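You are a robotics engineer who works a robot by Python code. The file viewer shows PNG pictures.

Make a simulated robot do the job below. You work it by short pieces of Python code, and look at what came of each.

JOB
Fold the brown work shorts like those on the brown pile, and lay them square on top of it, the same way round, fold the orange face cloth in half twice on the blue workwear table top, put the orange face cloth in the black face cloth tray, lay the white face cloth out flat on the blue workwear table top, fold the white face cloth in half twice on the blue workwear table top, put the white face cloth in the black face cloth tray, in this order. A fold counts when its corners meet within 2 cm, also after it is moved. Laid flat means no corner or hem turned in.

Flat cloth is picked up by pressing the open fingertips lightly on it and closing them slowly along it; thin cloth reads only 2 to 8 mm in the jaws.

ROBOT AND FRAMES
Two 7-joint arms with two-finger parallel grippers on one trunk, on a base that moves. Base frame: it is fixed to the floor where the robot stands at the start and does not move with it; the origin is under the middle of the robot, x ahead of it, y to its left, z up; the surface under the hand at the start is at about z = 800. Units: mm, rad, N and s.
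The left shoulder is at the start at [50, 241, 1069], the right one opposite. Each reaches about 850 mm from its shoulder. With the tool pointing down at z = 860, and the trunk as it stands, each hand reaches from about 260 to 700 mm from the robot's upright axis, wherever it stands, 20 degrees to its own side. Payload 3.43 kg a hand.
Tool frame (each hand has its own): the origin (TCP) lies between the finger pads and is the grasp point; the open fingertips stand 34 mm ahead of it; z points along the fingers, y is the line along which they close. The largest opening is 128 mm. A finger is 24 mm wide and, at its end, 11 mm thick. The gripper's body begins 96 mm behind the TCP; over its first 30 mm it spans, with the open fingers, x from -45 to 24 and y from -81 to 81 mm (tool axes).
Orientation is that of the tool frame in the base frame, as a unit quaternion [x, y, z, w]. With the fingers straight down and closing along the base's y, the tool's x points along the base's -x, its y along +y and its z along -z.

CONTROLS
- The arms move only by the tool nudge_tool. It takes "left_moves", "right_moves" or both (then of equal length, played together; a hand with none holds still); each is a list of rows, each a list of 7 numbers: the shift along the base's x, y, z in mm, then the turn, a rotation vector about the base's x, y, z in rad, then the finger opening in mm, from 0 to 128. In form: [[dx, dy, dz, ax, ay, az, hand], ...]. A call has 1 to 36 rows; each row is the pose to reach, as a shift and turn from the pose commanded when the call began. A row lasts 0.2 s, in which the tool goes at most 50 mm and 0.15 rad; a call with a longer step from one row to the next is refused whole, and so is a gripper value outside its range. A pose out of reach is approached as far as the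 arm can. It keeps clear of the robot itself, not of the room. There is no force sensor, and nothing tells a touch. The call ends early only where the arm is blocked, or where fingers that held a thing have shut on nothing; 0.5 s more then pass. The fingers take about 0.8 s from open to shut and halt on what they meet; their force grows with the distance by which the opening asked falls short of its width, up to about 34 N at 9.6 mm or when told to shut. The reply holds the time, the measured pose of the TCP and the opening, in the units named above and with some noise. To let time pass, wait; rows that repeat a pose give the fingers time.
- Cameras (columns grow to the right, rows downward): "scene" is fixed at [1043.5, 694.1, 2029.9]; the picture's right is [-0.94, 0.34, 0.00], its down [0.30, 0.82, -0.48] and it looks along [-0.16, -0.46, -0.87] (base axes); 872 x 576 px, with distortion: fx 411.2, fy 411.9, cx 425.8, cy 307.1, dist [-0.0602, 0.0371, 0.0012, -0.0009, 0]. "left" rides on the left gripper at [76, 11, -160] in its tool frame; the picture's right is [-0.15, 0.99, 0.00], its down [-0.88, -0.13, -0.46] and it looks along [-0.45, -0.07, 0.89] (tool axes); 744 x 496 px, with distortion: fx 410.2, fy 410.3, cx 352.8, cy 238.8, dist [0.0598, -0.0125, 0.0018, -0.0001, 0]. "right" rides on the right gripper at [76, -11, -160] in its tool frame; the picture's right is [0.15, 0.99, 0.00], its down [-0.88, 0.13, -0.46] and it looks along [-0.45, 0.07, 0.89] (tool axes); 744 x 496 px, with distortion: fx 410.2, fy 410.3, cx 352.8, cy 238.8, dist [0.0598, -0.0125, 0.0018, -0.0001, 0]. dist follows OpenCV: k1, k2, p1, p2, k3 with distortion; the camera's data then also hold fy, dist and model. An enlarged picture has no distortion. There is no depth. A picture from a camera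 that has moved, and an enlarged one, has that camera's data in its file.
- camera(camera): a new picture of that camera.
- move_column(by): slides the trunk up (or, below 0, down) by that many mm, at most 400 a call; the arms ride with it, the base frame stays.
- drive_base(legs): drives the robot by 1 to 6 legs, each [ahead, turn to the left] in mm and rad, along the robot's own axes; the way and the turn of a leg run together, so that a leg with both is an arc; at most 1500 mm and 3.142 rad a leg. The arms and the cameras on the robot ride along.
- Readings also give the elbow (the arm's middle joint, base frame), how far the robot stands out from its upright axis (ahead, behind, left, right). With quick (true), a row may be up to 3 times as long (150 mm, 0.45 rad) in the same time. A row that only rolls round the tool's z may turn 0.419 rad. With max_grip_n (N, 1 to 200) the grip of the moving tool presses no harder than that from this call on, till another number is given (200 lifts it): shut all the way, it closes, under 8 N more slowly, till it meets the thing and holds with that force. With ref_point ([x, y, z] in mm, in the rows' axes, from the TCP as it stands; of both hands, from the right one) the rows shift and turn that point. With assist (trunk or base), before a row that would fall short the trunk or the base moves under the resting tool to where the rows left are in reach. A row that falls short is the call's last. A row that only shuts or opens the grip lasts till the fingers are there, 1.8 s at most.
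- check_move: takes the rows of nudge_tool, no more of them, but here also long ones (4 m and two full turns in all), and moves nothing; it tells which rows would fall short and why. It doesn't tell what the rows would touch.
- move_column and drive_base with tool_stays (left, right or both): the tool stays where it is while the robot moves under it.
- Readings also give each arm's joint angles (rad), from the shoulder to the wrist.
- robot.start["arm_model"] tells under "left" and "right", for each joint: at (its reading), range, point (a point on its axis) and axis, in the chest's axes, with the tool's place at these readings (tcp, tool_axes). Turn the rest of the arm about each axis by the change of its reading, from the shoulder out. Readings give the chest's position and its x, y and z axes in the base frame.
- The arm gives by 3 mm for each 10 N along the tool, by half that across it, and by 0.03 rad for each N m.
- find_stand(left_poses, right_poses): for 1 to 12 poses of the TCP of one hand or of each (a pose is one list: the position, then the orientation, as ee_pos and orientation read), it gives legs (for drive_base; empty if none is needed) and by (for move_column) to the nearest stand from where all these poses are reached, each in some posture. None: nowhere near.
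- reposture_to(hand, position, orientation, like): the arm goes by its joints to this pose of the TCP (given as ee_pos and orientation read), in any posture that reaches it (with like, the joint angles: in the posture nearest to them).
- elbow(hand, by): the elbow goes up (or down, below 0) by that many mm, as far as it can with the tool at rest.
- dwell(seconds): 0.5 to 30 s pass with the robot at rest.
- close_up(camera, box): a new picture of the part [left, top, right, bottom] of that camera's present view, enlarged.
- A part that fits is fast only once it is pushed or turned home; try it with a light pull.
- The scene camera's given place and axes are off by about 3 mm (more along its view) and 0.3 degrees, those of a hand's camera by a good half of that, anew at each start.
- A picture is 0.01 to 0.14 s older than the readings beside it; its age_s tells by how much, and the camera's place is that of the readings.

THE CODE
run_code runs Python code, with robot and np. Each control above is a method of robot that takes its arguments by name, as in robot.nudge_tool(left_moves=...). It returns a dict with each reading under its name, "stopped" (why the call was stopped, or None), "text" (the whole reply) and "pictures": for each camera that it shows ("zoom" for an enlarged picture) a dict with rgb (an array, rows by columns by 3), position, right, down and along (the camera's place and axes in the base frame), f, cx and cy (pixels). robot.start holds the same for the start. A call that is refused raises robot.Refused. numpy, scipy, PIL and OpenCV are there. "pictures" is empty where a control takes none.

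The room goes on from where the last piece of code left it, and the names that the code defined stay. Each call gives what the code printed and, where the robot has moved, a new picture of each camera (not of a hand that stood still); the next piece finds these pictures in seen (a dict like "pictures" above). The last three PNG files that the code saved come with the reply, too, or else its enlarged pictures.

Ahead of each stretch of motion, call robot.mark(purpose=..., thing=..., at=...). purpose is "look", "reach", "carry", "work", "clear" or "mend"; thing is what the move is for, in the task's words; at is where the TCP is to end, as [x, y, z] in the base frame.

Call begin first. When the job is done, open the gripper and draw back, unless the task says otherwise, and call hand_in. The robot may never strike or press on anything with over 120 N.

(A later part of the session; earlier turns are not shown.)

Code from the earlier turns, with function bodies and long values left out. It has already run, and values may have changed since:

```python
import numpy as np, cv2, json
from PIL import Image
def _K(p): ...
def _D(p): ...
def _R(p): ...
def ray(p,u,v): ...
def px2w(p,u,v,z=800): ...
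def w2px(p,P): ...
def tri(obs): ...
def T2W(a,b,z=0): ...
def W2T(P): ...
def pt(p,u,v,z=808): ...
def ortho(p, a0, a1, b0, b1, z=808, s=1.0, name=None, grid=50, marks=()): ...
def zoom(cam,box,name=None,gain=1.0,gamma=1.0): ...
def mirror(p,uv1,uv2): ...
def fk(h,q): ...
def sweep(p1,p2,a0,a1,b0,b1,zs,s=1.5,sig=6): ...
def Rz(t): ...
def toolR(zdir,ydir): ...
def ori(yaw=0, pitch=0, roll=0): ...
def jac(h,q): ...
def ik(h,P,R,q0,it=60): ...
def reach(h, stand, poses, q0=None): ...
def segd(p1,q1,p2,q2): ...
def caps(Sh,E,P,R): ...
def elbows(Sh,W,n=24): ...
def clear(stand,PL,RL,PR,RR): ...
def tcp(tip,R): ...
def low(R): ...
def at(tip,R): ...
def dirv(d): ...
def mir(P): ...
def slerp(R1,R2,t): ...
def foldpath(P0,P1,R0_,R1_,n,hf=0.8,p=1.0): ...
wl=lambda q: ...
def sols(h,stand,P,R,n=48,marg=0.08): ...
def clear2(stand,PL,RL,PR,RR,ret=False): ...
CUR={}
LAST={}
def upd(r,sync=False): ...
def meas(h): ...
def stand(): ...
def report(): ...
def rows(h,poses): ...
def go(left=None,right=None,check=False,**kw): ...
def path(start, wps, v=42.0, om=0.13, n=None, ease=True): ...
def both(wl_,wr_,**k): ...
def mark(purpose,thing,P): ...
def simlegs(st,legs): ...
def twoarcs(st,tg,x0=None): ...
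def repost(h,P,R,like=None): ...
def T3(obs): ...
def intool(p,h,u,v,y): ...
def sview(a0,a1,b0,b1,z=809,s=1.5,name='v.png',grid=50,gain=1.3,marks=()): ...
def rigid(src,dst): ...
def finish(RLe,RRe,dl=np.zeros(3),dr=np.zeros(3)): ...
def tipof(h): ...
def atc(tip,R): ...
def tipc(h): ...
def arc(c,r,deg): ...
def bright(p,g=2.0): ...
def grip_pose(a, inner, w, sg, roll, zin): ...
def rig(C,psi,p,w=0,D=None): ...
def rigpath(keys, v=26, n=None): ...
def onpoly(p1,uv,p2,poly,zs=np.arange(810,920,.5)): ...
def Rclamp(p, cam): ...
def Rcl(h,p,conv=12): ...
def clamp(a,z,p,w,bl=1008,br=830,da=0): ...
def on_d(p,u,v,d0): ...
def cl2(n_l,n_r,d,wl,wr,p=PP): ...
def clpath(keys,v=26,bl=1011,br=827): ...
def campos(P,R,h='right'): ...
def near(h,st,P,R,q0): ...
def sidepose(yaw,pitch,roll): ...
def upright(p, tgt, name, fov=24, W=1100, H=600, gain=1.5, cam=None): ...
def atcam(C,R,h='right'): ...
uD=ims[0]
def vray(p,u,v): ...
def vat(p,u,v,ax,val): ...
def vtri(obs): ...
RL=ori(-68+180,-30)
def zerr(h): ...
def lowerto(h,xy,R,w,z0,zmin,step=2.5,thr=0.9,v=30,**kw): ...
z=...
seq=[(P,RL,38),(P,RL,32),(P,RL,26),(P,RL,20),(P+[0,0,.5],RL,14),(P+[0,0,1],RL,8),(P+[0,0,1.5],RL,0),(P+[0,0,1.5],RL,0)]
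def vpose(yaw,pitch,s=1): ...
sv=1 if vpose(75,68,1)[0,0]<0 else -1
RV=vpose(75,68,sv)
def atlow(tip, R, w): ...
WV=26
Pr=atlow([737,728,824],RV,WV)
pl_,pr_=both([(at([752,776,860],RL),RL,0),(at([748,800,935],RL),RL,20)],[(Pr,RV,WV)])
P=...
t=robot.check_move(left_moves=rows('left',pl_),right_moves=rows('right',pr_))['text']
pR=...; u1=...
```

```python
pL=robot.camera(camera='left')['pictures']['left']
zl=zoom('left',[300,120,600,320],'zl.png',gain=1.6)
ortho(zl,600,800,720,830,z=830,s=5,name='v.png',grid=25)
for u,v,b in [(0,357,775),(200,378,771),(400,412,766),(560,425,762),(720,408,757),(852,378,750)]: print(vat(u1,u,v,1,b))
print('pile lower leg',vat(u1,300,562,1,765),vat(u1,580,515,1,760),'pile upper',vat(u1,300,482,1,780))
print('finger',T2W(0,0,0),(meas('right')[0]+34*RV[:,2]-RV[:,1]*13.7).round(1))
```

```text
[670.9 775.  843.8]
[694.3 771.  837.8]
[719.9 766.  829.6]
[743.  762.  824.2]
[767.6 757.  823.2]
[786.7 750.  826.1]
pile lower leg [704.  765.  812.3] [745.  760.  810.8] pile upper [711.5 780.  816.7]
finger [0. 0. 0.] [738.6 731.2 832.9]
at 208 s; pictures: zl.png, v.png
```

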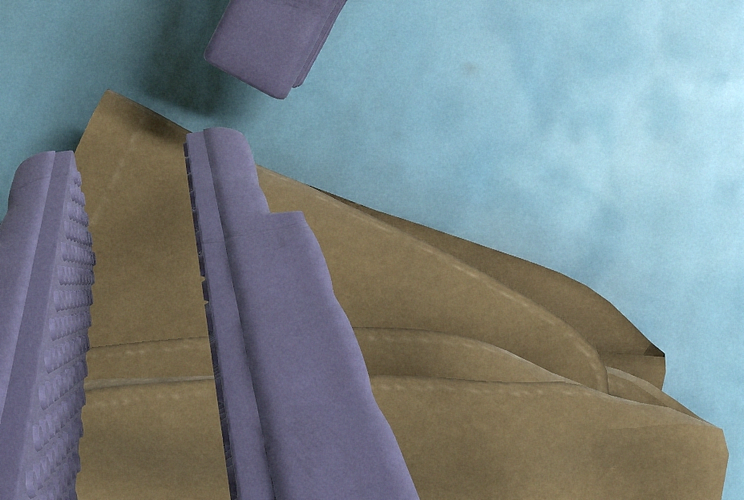

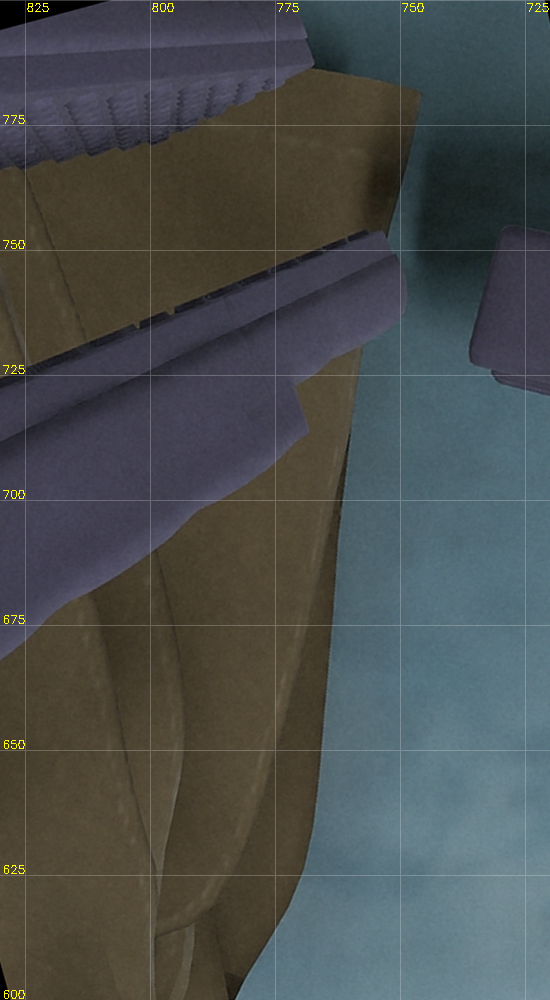

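```python
wp=[(atlow(p,RV,WV),RV,WV) for p in ([700,742,824],[688,757,823],[692,773,823],[697,778,836],[716,779,849],[744,778,856])]
pr_=path(CUR['right'],wp,v=14); print(len(pr_))
mark('mend','brown work shorts',pr_[-1][0]); go(right=pr_); report()
pR=robot.camera(camera='right')['pictures']['right']
u1=upright(pR,[760,790,842],'u.png',fov=36,cam='right',gain=2.0)
```

```text
12
stopped: None | stand [ 1.6170e+02  9.1730e+02 -1.0000e-01  1.0679e+03] t 211.0
left tip [748.6 799.9 935.3] err [ 0.6 -0.1  0.3] rot [ 0.001 -0.003  0.   ] w 19.9 q [ 1.77  0.03 -1.54  0.98 -1.31  1.2  -0.24]
right tip [746.4 786.  876.9] err [ 0.1 -0.4 -0.5] rot [-0.002 -0.002 -0.002] w 27.7 q [ 1.16  0.92 -1.23  1.38  2.45 -0.93  0.25]
at 211 s; pictures: scene, right, u.png
```

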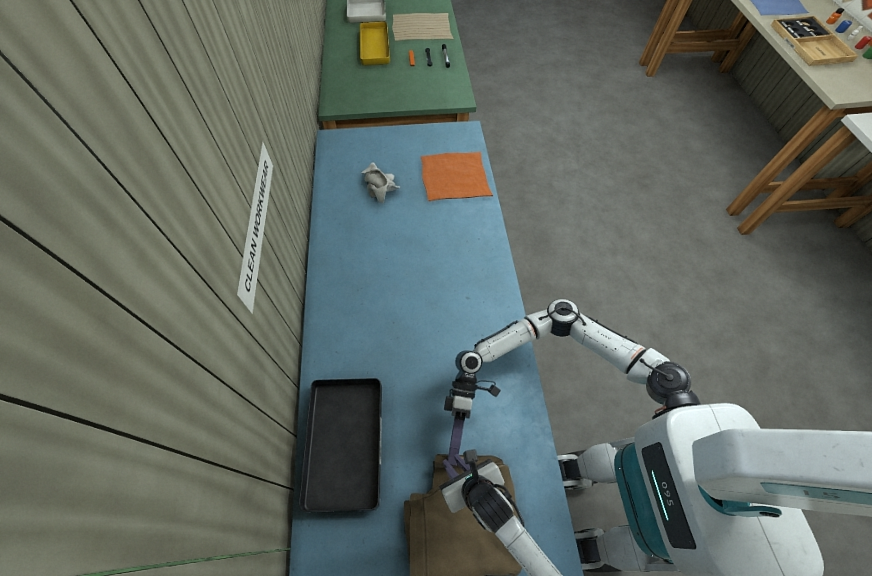

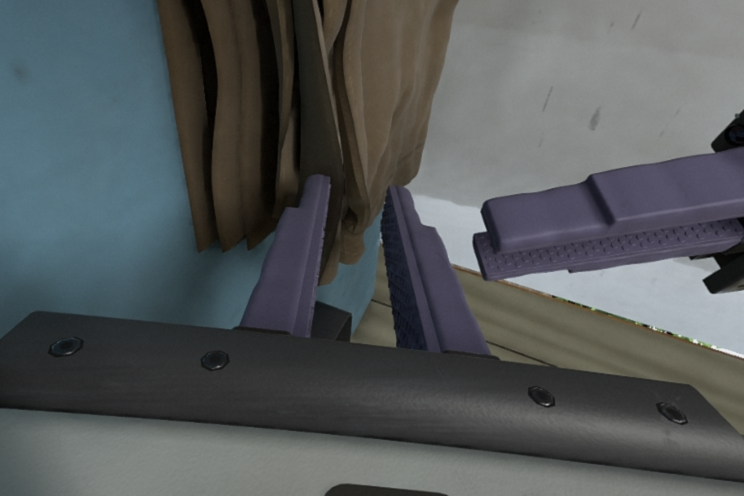

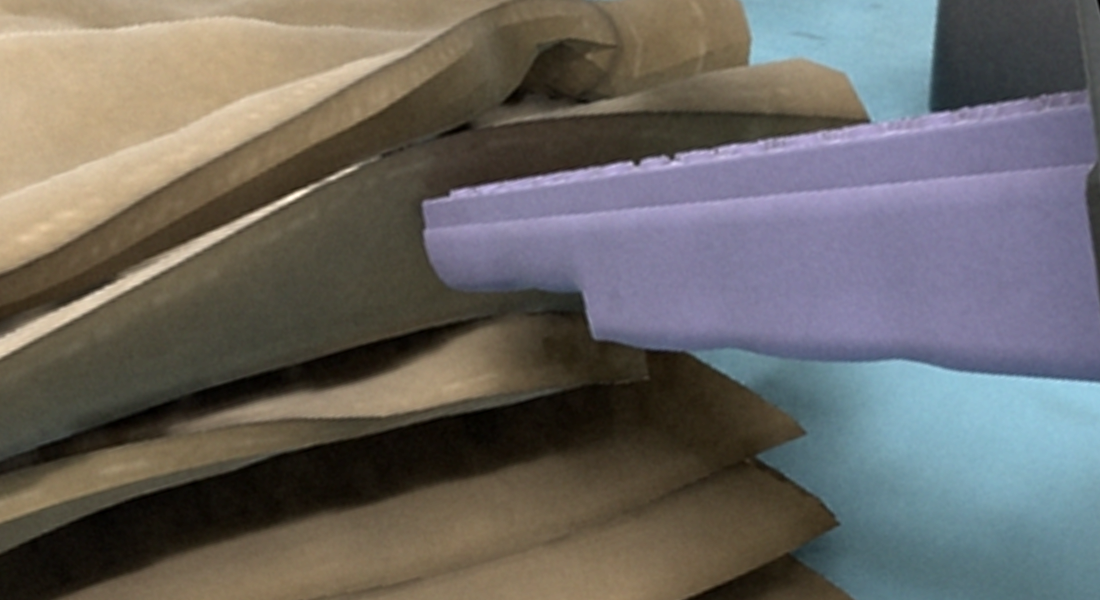

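```python
for z in (830,833,836): print(vat(u1,648,378,2,z))
print(vtri([(u1,648,378),(uD,660,243)]),vtri([(u1,648,378),(uD,612,256)]),vtri([(u1,803,433),(uD,778,349)]))
wp=[(atlow(p,RV,WV),RV,WV) for p in ([753,798,853],[757,810,846],[757,811,834],[757,810,829])]
pr_=path(CUR['right'],wp,v=12); print(len(pr_))
mark('mend','brown work shorts',pr_[-1][0]); go(right=pr_); report()
pR=robot.camera(camera='right')['pictures']['right']
u2=upright(pR,[760,795,838],'u.png',fov=36,cam='right',gain=2.0)
```

```text
[770.5 781.2 830. ]
[766.5 777.  833. ]
[762.5 772.8 836. ]
(array([772.7, 786.5, 831.2]), [4.1, 4.1]) (array([777.2, 792.3, 828.7]), [5.4, 5.4]) (array([794.7, 775.4, 818.4]), [3.2, 3.2])
6
stopped: None | stand [ 1.617e+02  9.173e+02 -1.000e-01  1.068e+03] t 212.7
left tip [748.3 800.  935.6] err [ 0.3 -0.   0.6] rot [ 0.001 -0.005 -0.001] w 19.9 q [ 1.77  0.03 -1.54  0.98 -1.31  1.2  -0.24]
right tip [758.8 818.4 852.4] err [-0.4  0.1  2. ] rot [ 0.002 -0.004 -0.002] w 27.1 q [ 1.13  0.82 -1.23  1.32  2.41 -0.88  0.24]
at 213 s; pictures: scene, right, u.png
```

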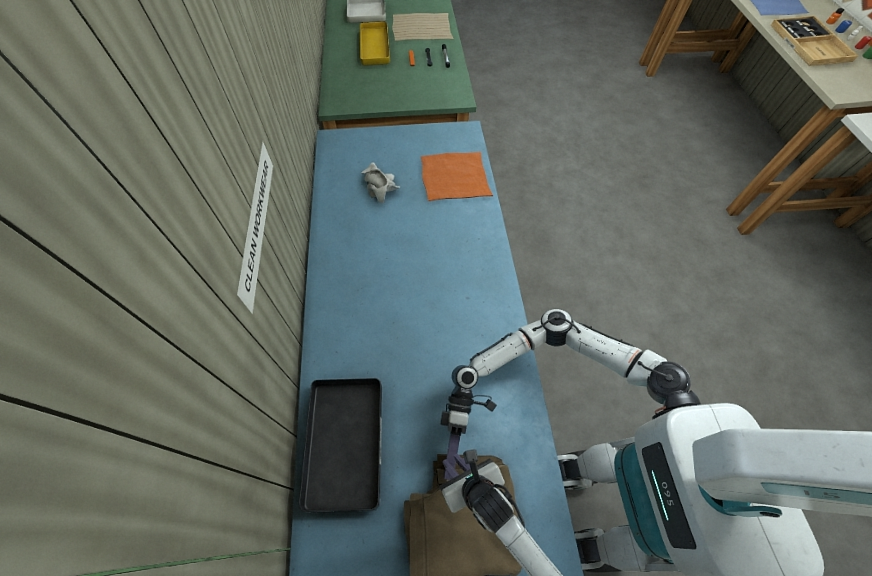

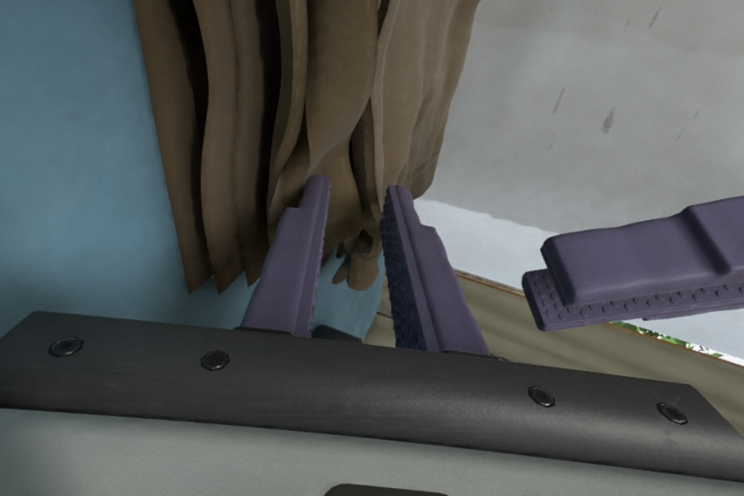

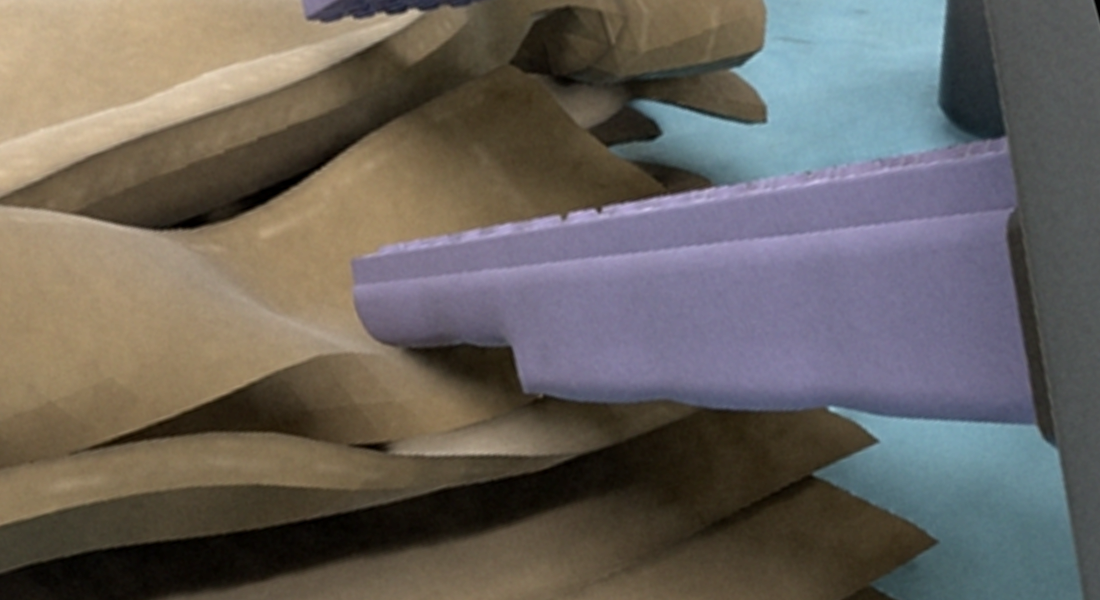

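```python
pL=robot.camera(camera='left')['pictures']['left']
zl=zoom('left',[240,110,560,325],'zl.png',gain=1.8)
u3=upright(pR,[745,800,835],'u.png',fov=24,cam='right',gain=2.2)
```

```text
at 213 s; pictures: zl.png, u.png
```

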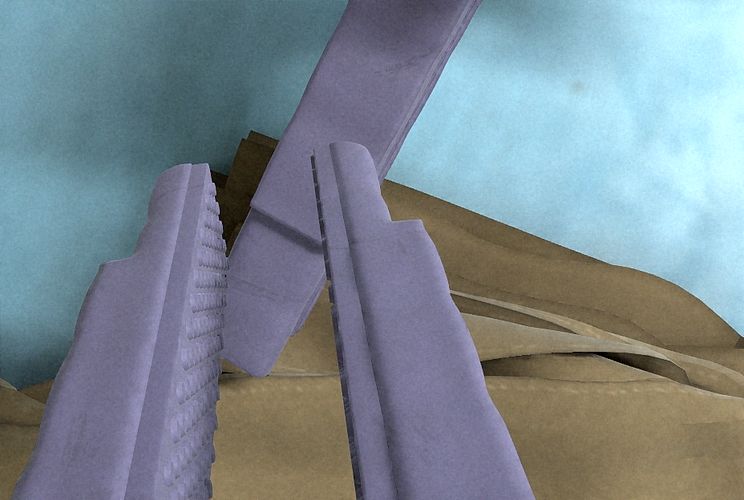

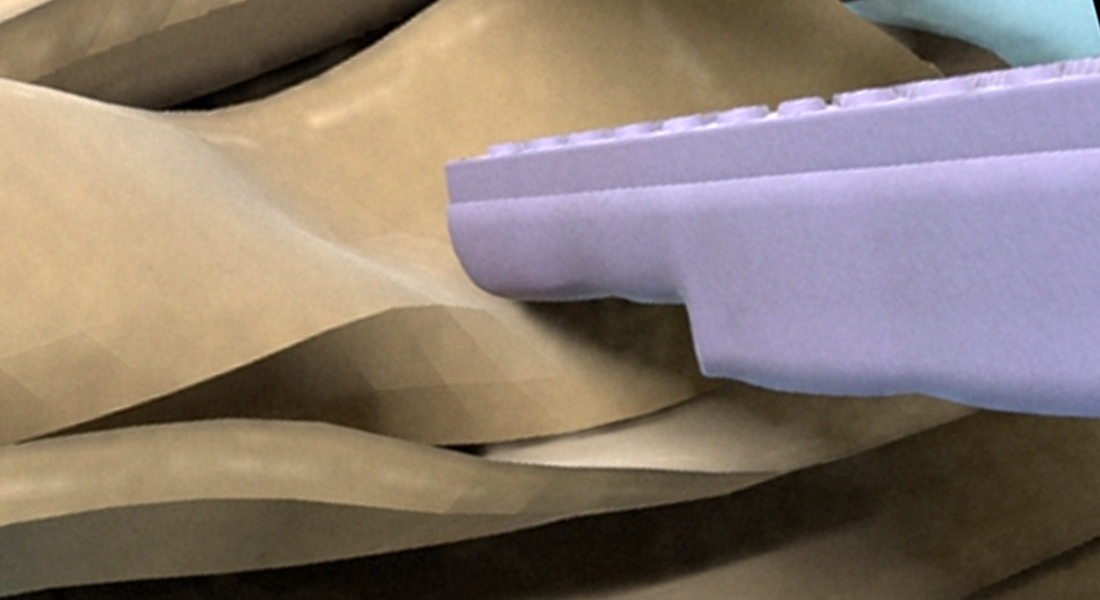

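```python
wp=[(atlow(p,RV,WV),RV,WV) for p in ([757,796,827],[756,780,824])]
pr_=path(CUR['right'],wp,v=8); print(len(pr_))
mark('mend','brown work shorts',pr_[-1][0]); go(right=pr_); report()
pR=robot.camera(camera='right')['pictures']['right']
u2=upright(pR,[755,785,838],'u.png',fov=40,cam='right',gain=2.0)
zl=zoom('left',[240,110,560,325],'zl.png',gain=1.8)
```

```text
5
stopped: None | stand [ 1.617e+02  9.173e+02 -1.000e-01  1.068e+03] t 214.6
left tip [748.5 800.  935.4] err [0.5 0.  0.4] rot [ 0.001 -0.003  0.   ] w 19.9 q [ 1.77  0.03 -1.54  0.98 -1.31  1.2  -0.24]
right tip [758.1 788.3 844.6] err [-0.2 -0.1 -0.8] rot [ 0.002 -0.002 -0.002] w 23.5 q [ 1.11  0.86 -1.22  1.28  2.46 -0.94  0.17]
at 215 s; pictures: scene, right, u.png, zl.png
```

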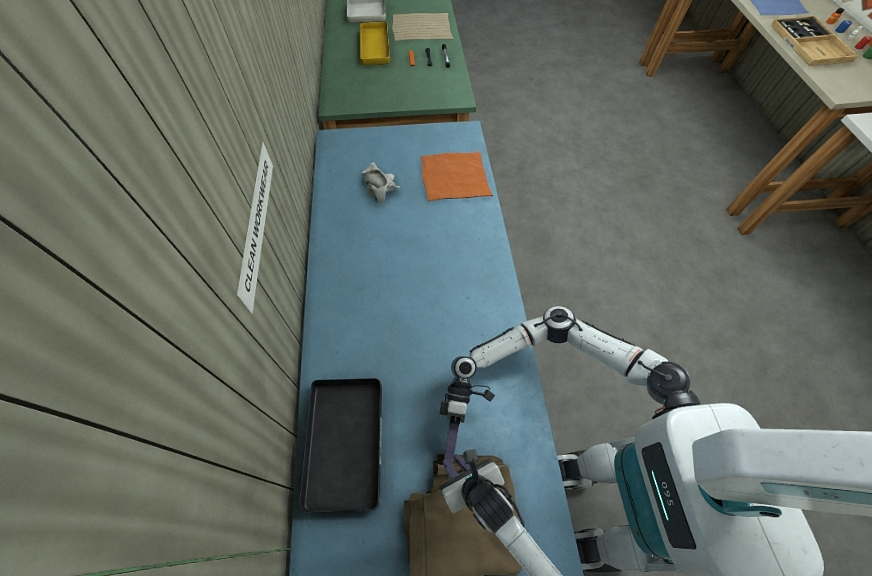

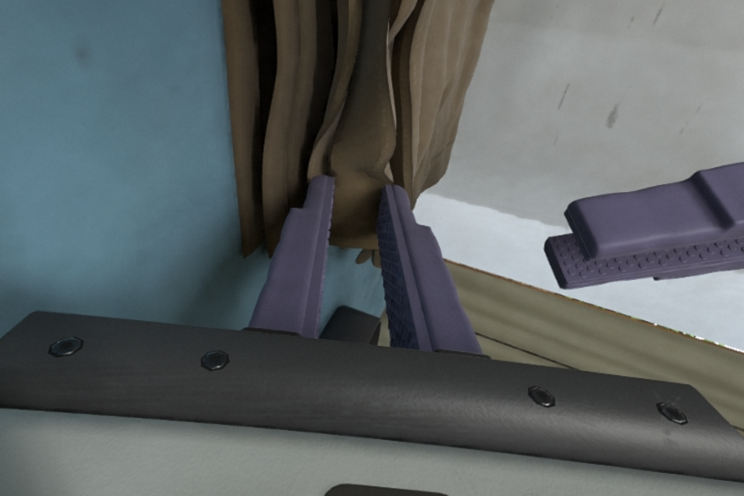

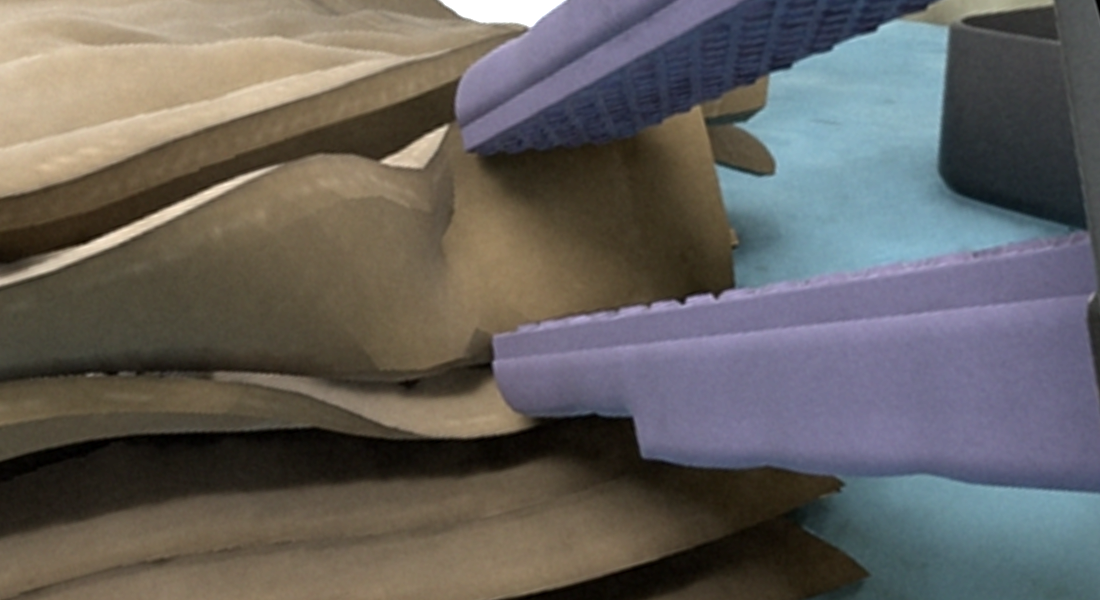

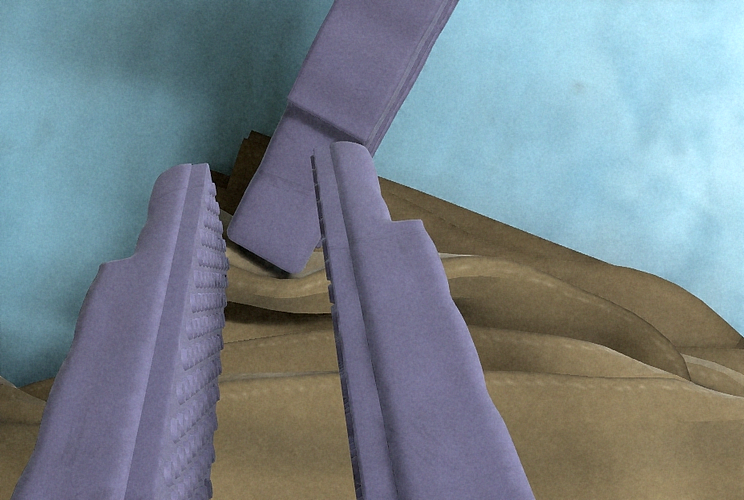

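```python
for z in (821,824,827): print(z,vat(u2,450,437,2,z),vat(u2,535,420,2,z))
print('flap corner',vat(u2,702,106,1,795),vat(u2,702,106,1,785))
ortho(zl,660,830,730,860,z=825,s=5,name='v.png',grid=25)
print('pile',vat(u2,840,484,2,818),vat(u2,868,575,2,803))
```

```text
821 [739.7 787.3 821. ] [752.2 784.8 821. ]
824 [736.  781.7 824. ] [748.1 779.4 824. ]
827 [732.4 776.2 827. ] [744.  773.9 827. ]
flap corner [791.6 795.  858.4] [782.1 785.  861.3]
pile [775.5 749.4 818. ] [781.3 748.4 803. ]
at 215 s; pictures: v.png
```

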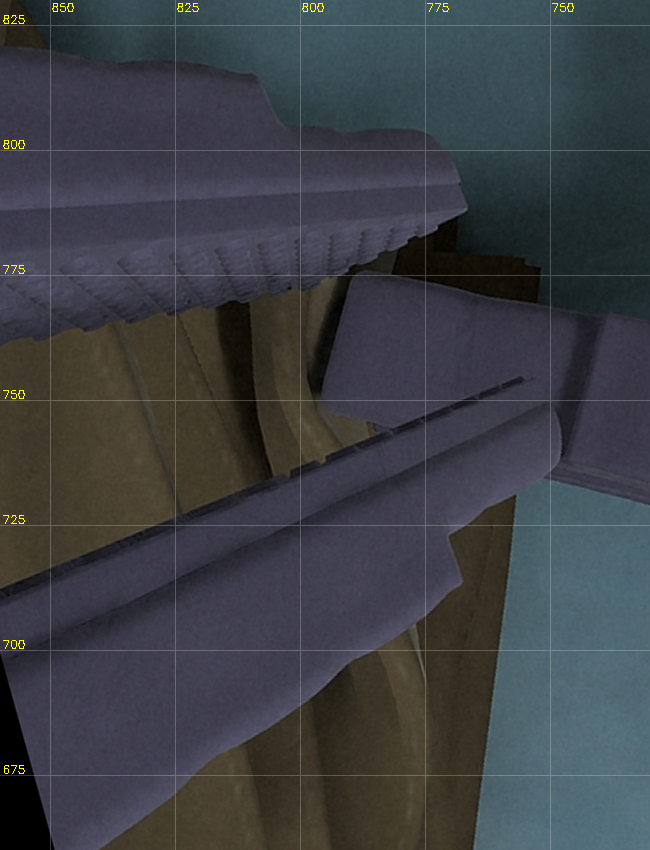

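```python
wp=[(atlow(p,RV,WV),RV,WV) for p in ([755,774,829],[746,735,836])]
pr_=path(CUR['right'],wp,v=16); print(len(pr_))
mark('mend','brown work shorts',pr_[-1][0]); go(right=pr_); report()
pR=robot.camera(camera='right')['pictures']['right']
u2=upright(pR,[755,790,842],'u.png',fov=36,cam='right',gain=2.0)
zl=zoom('left',[200,110,560,350],'zl.png',gain=1.8)
```

```text
4
stopped: None | stand [ 1.617e+02  9.173e+02 -1.000e-01  1.068e+03] t 216.1
left tip [748.5 800.  935.3] err [0.5 0.  0.3] rot [ 0.001 -0.003  0.   ] w 19.9 q [ 1.77  0.03 -1.54  0.98 -1.31  1.2  -0.24]
right tip [748.5 743.  857.1] err [ 0.2 -0.3 -0.3] rot [ 0.001 -0.003 -0.004] w 26.5 q [ 1.1   0.94 -1.18  1.27  2.48 -1.03  0.14]
at 216 s; pictures: scene, right, u.png, zl.png
```

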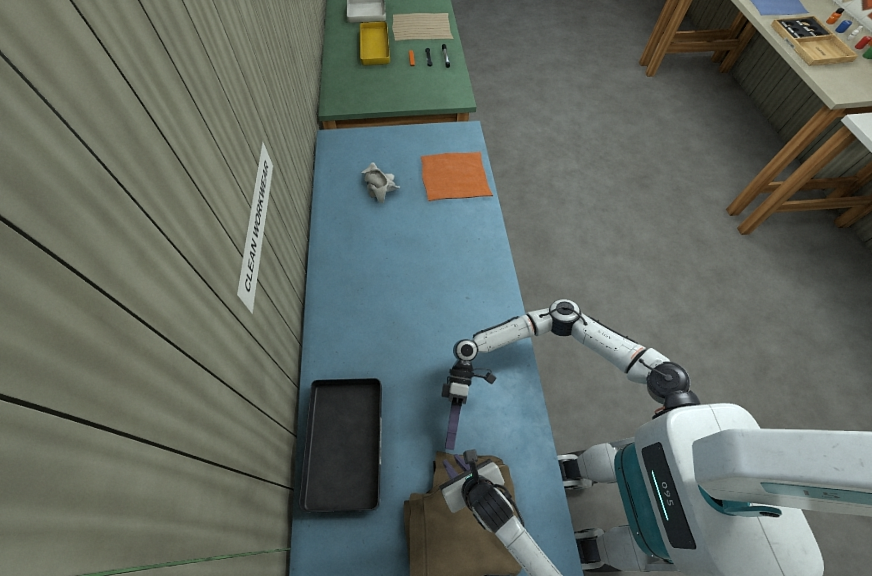

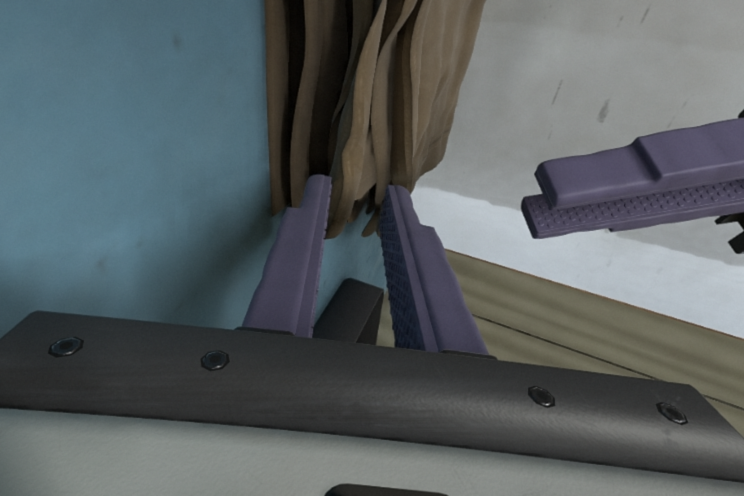

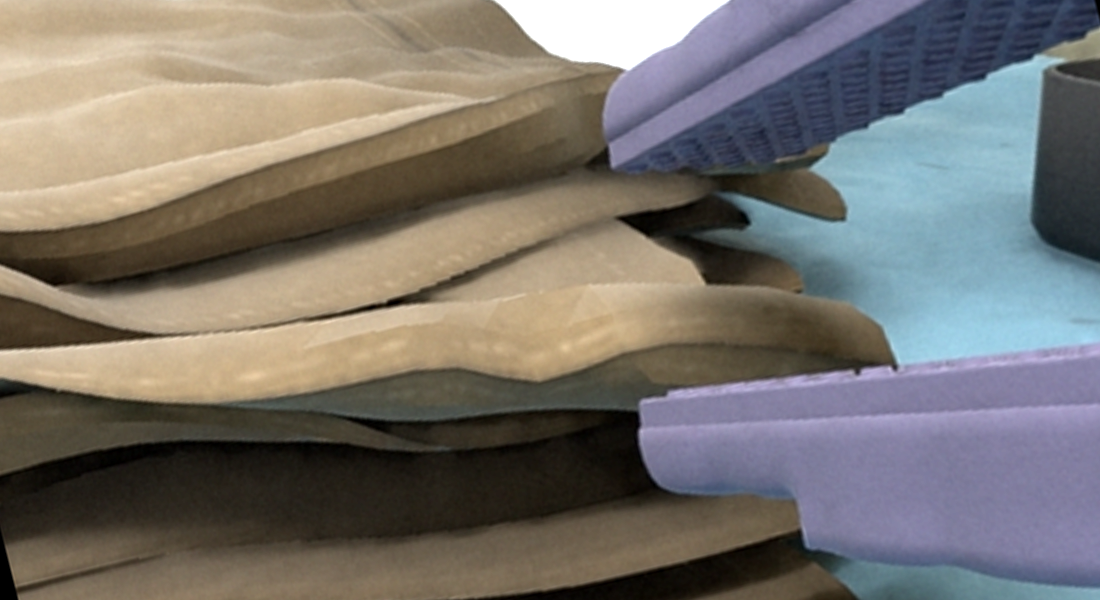

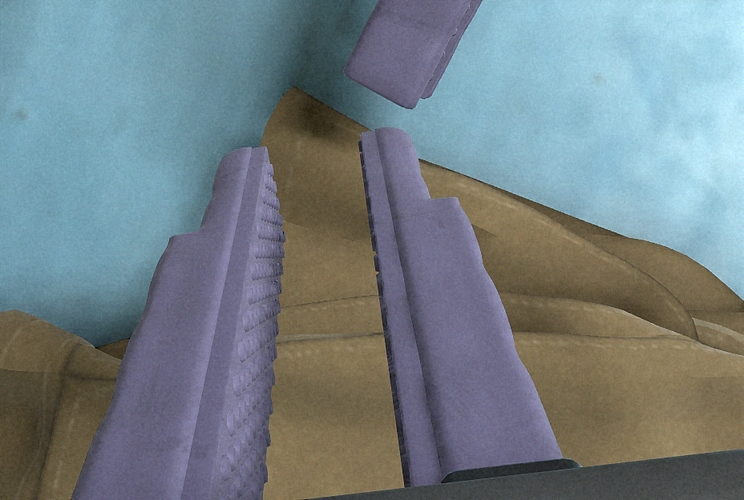

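```python
ortho(zl,620,830,730,860,z=842,s=4.5,name='v.png',grid=25)
u4=upright(pR,[715,780,836],'u.png',fov=40,W=1300,H=560,cam='right',gain=2.4)
im=u4['rgb'].copy()
def vpx(p,P):
    d=T2W(*P)-p['position']; return int(p['cx']+p['f']*(d@p['right'])/(d@p['along'])),int(p['cy']+p['f']*(d@p['down'])/(d@p['along']))
for a in range(660,790,20):
    for (b,c) in ((771-(a-670)*.2,(255,0,0)),(786,(0,255,0))):
        for z in (820,830,840,850):
            x,y=vpx(u4,[a,b,z]); cv2.circle(im,(x,y),2,c,-1)
        cv2.putText(im,str(a),(x-12,y-6),0,.4,c,1)
Image.fromarray(im).save('u.png')
```

```text
at 216 s; pictures: v.png, u.png
```

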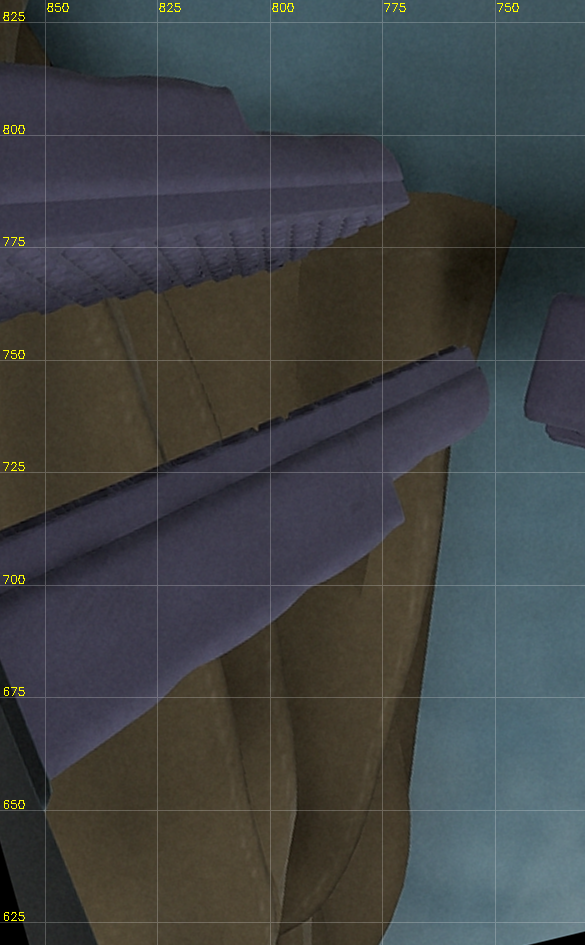

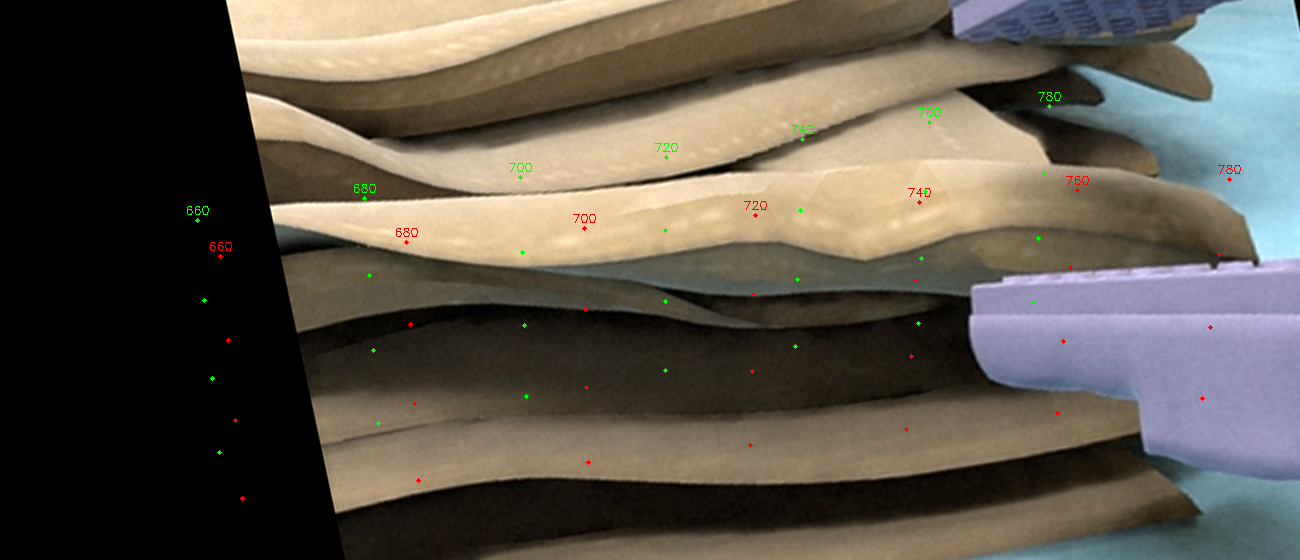

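```python
a1=path(CUR['right'],[(atlow([700,742,824],RV,0),RV,0),(atlow([686,752,822],RV,0),RV,0)],v=20)
go(right=a1,max_grip_n=200) if False else None
mark('mend','brown work shorts',atlow([695,792,823],RV,16))
go(right=a1+[a1[-1]],max_grip_n=24); print(LAST['right_width'])
a2=path(CUR['right'],[(atlow([692,774,822],RV,0),RV,0)],v=12)+[(atlow([692,774,822],RV,8),RV,8),(atlow([692,775,822],RV,16),RV,16),(atlow([693,777,822],RV,16),RV,16),(atlow([694,784,822],RV,16),RV,16),(atlow([696,792,823],RV,16),RV,16)]
if LAST['right_width']<2: go(right=a2)
report()
pR=robot.camera(camera='right')['pictures']['right']
u2=upright(pR,[715,790,840],'u.png',fov=40,cam='right',gain=2.0)
```

```text
0.0
stopped: None | stand [ 1.6170e+02  9.1730e+02 -1.0000e-01  1.0682e+03] t 219.5
left tip [748.5 799.8 935.3] err [ 0.5 -0.2  0.3] rot [ 0.001 -0.003  0.   ] w 19.9 q [ 1.77  0.03 -1.54  0.98 -1.31  1.2  -0.24]
right tip [697.6 798.6 839.9] err [-0.2  0.   0.2] rot [ 0.002  0.    -0.001] w 16.0 q [ 1.02  1.02 -1.22  1.59  2.44 -0.79  0.22]
at 220 s; pictures: scene, right, u.png
```

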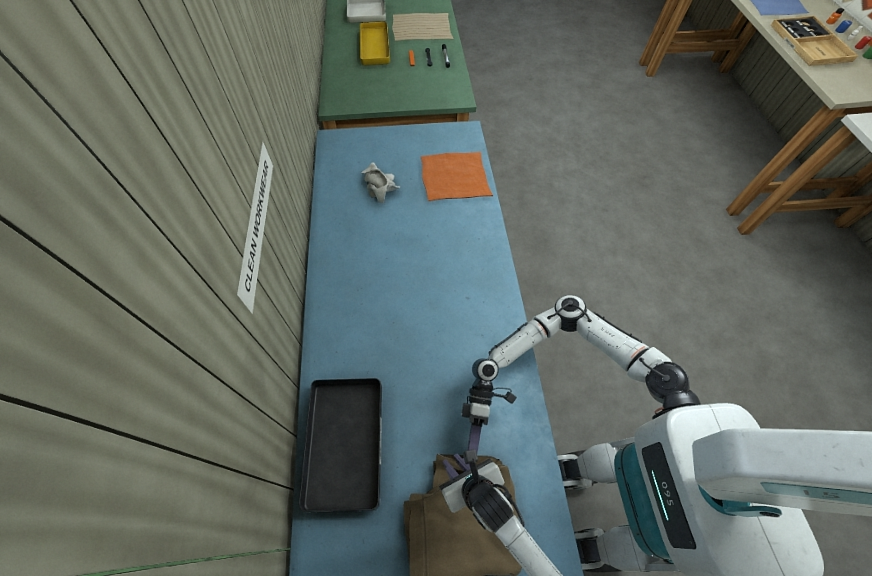

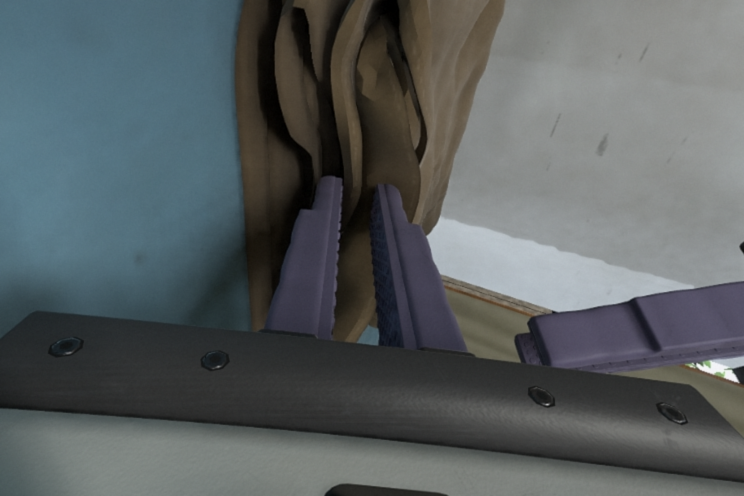

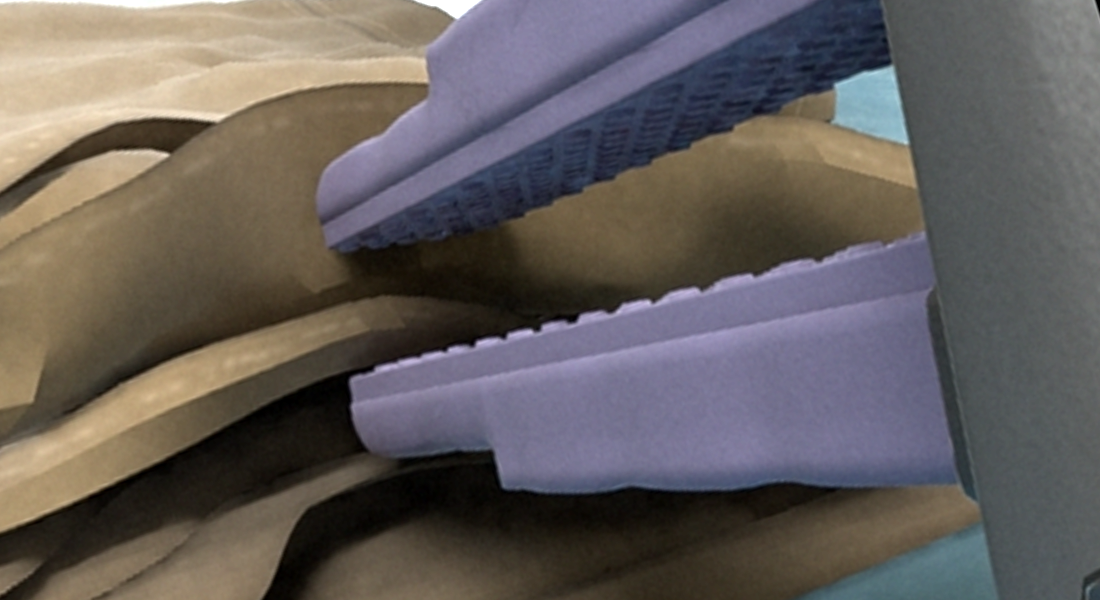

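```python
zl=zoom('left',[260,130,620,370],'zl.png',gain=1.8)
u5=upright(pR,[685,790,830],'u.png',fov=36,W=1200,H=700,cam='right',gain=2.6)
P,R=meas('right'); im=u5['rgb'].copy()
for x in (-12,12):
    for zz in (34,24,14):
        cv2.circle(im,vpx(u5,P+R@[x,-8,zz]),3,(255,0,0),-1); cv2.circle(im,vpx(u5,P+R@[x,8,zz]),3,(0,255,0),-1)
Image.fromarray(im).save('u.png')
```

```text
at 220 s; pictures: zl.png, u.png
```

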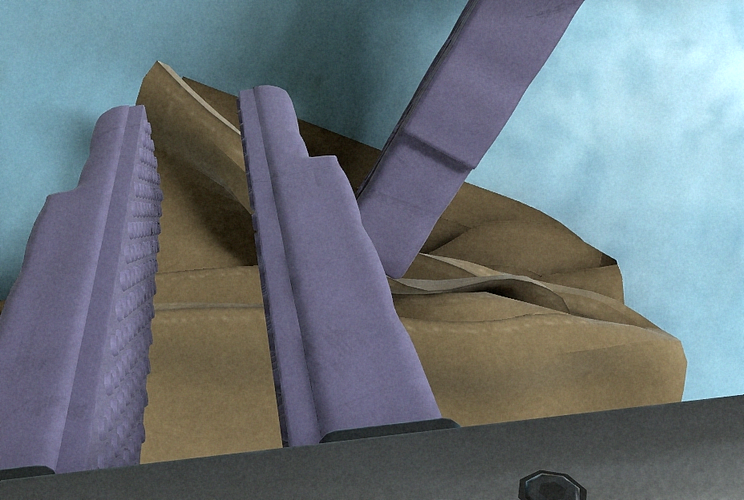

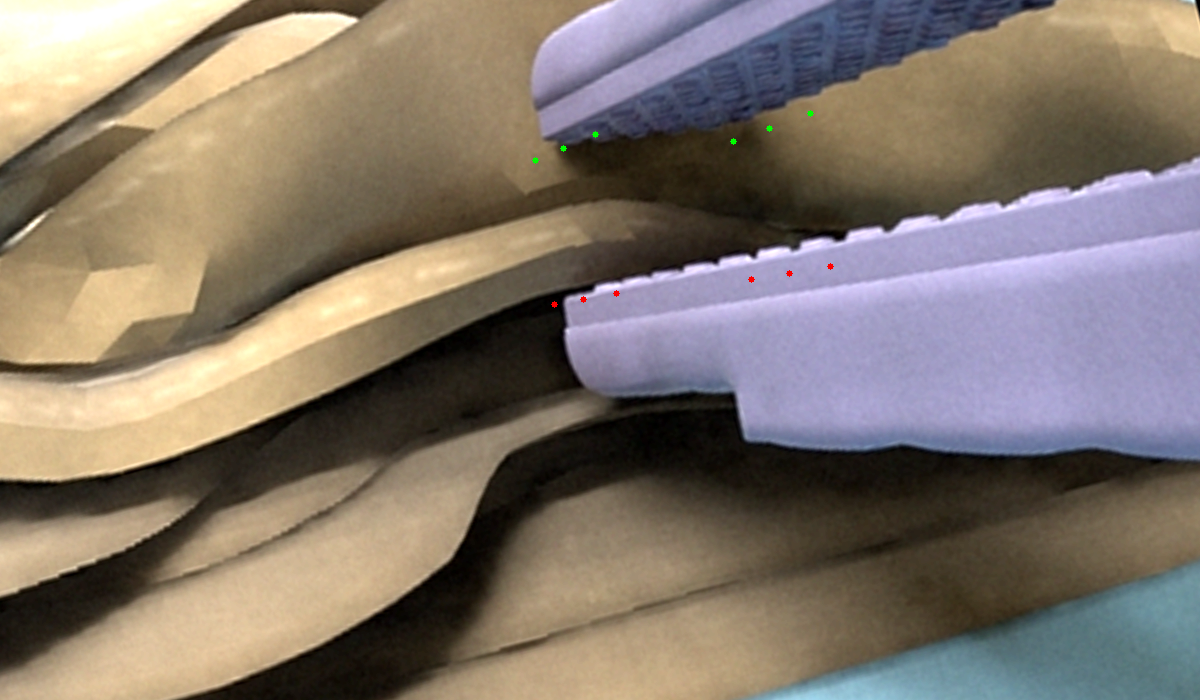

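```python
wp=[(atlow([697,792,826.5],RV,14),RV,13),(atlow([701,799,826.5],RV,13),RV,13),(atlow([708,804,827],RV,13),RV,13),(atlow([718,806,828],RV,13),RV,13)]
mark('mend','brown work shorts',wp[-1][0]); go(right=wp); report()
pR=robot.camera(camera='right')['pictures']['right']
u5=upright(pR,[712,798,834],'u.png',fov=40,W=1200,H=700,cam='right',gain=2.6)
zl=zoom('left',[260,130,620,370],'zl.png',gain=1.8)
```

```text
stopped: None | stand [ 1.6170e+02  9.1730e+02 -1.0000e-01  1.0676e+03] t 220.8
left tip [748.4 799.8 935.5] err [ 0.4 -0.2  0.5] rot [ 0.001 -0.003  0.   ] w 19.9 q [ 1.77  0.03 -1.54  0.98 -1.31  1.2  -0.24]
right tip [719.6 811.5 844. ] err [ 0.  -0.5  0.7] rot [-0.     0.001  0.002] w 13.0 q [ 1.09  0.95 -1.26  1.5   2.44 -0.8   0.24]
at 221 s; pictures: scene, right, u.png, zl.png
```

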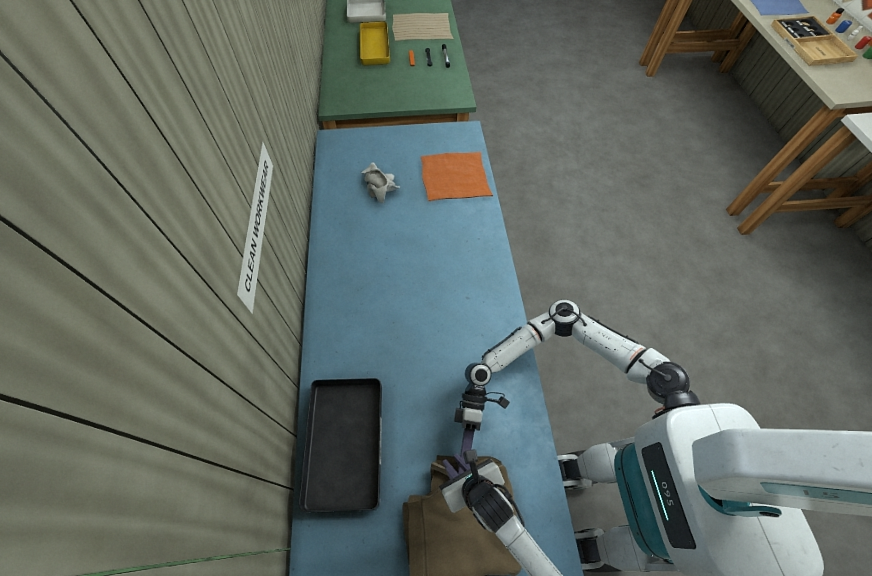

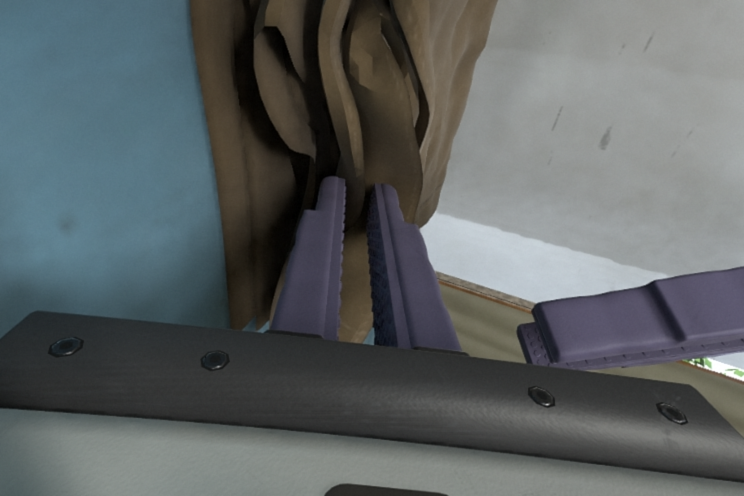

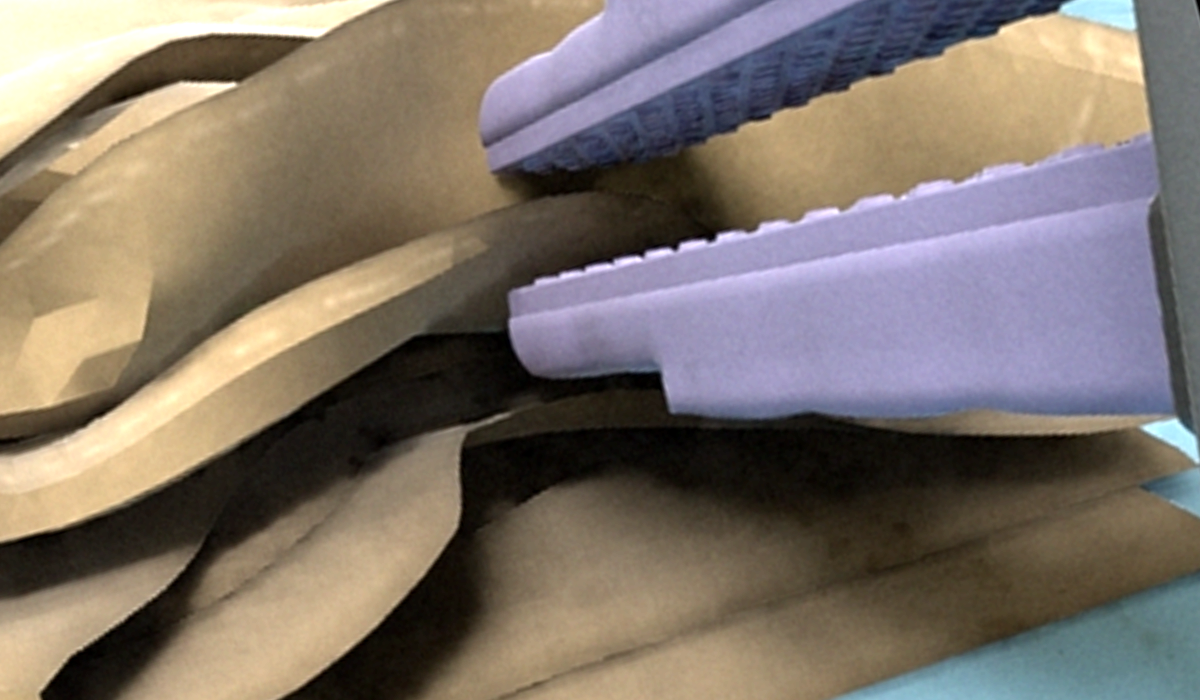

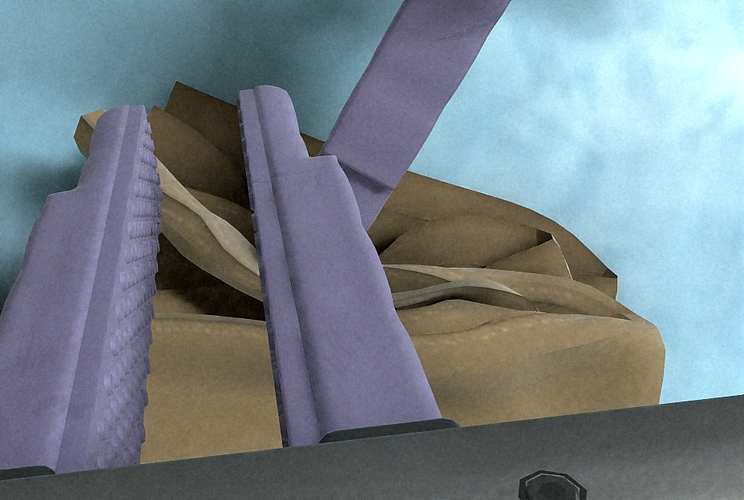

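```python
P0=CUR['right'][0]
r=go(right=[(P0+[0,0,-1],RV,0),(P0+[0,0,-1],RV,0)],max_grip_n=18); report()
pR=robot.camera(camera='right')['pictures']['right']
u5=upright(pR,[712,798,834],'u.png',fov=40,W=1200,H=700,cam='right',gain=2.6)
```

```text
stopped: None | stand [ 1.6170e+02  9.1730e+02 -1.0000e-01  1.0676e+03] t 222.0
left tip [748.4 799.9 935.4] err [ 0.4 -0.1  0.4] rot [ 0.001 -0.003  0.   ] w 19.9 q [ 1.77  0.03 -1.54  0.98 -1.31  1.2  -0.24]
right tip [719.7 811.6 842.8] err [ 0.1 -0.3  0.5] rot [-0.     0.001  0.002] w 2.1 q [ 1.09  0.94 -1.26  1.5   2.44 -0.8   0.23]
at 222 s; pictures: scene, right, u.png
```

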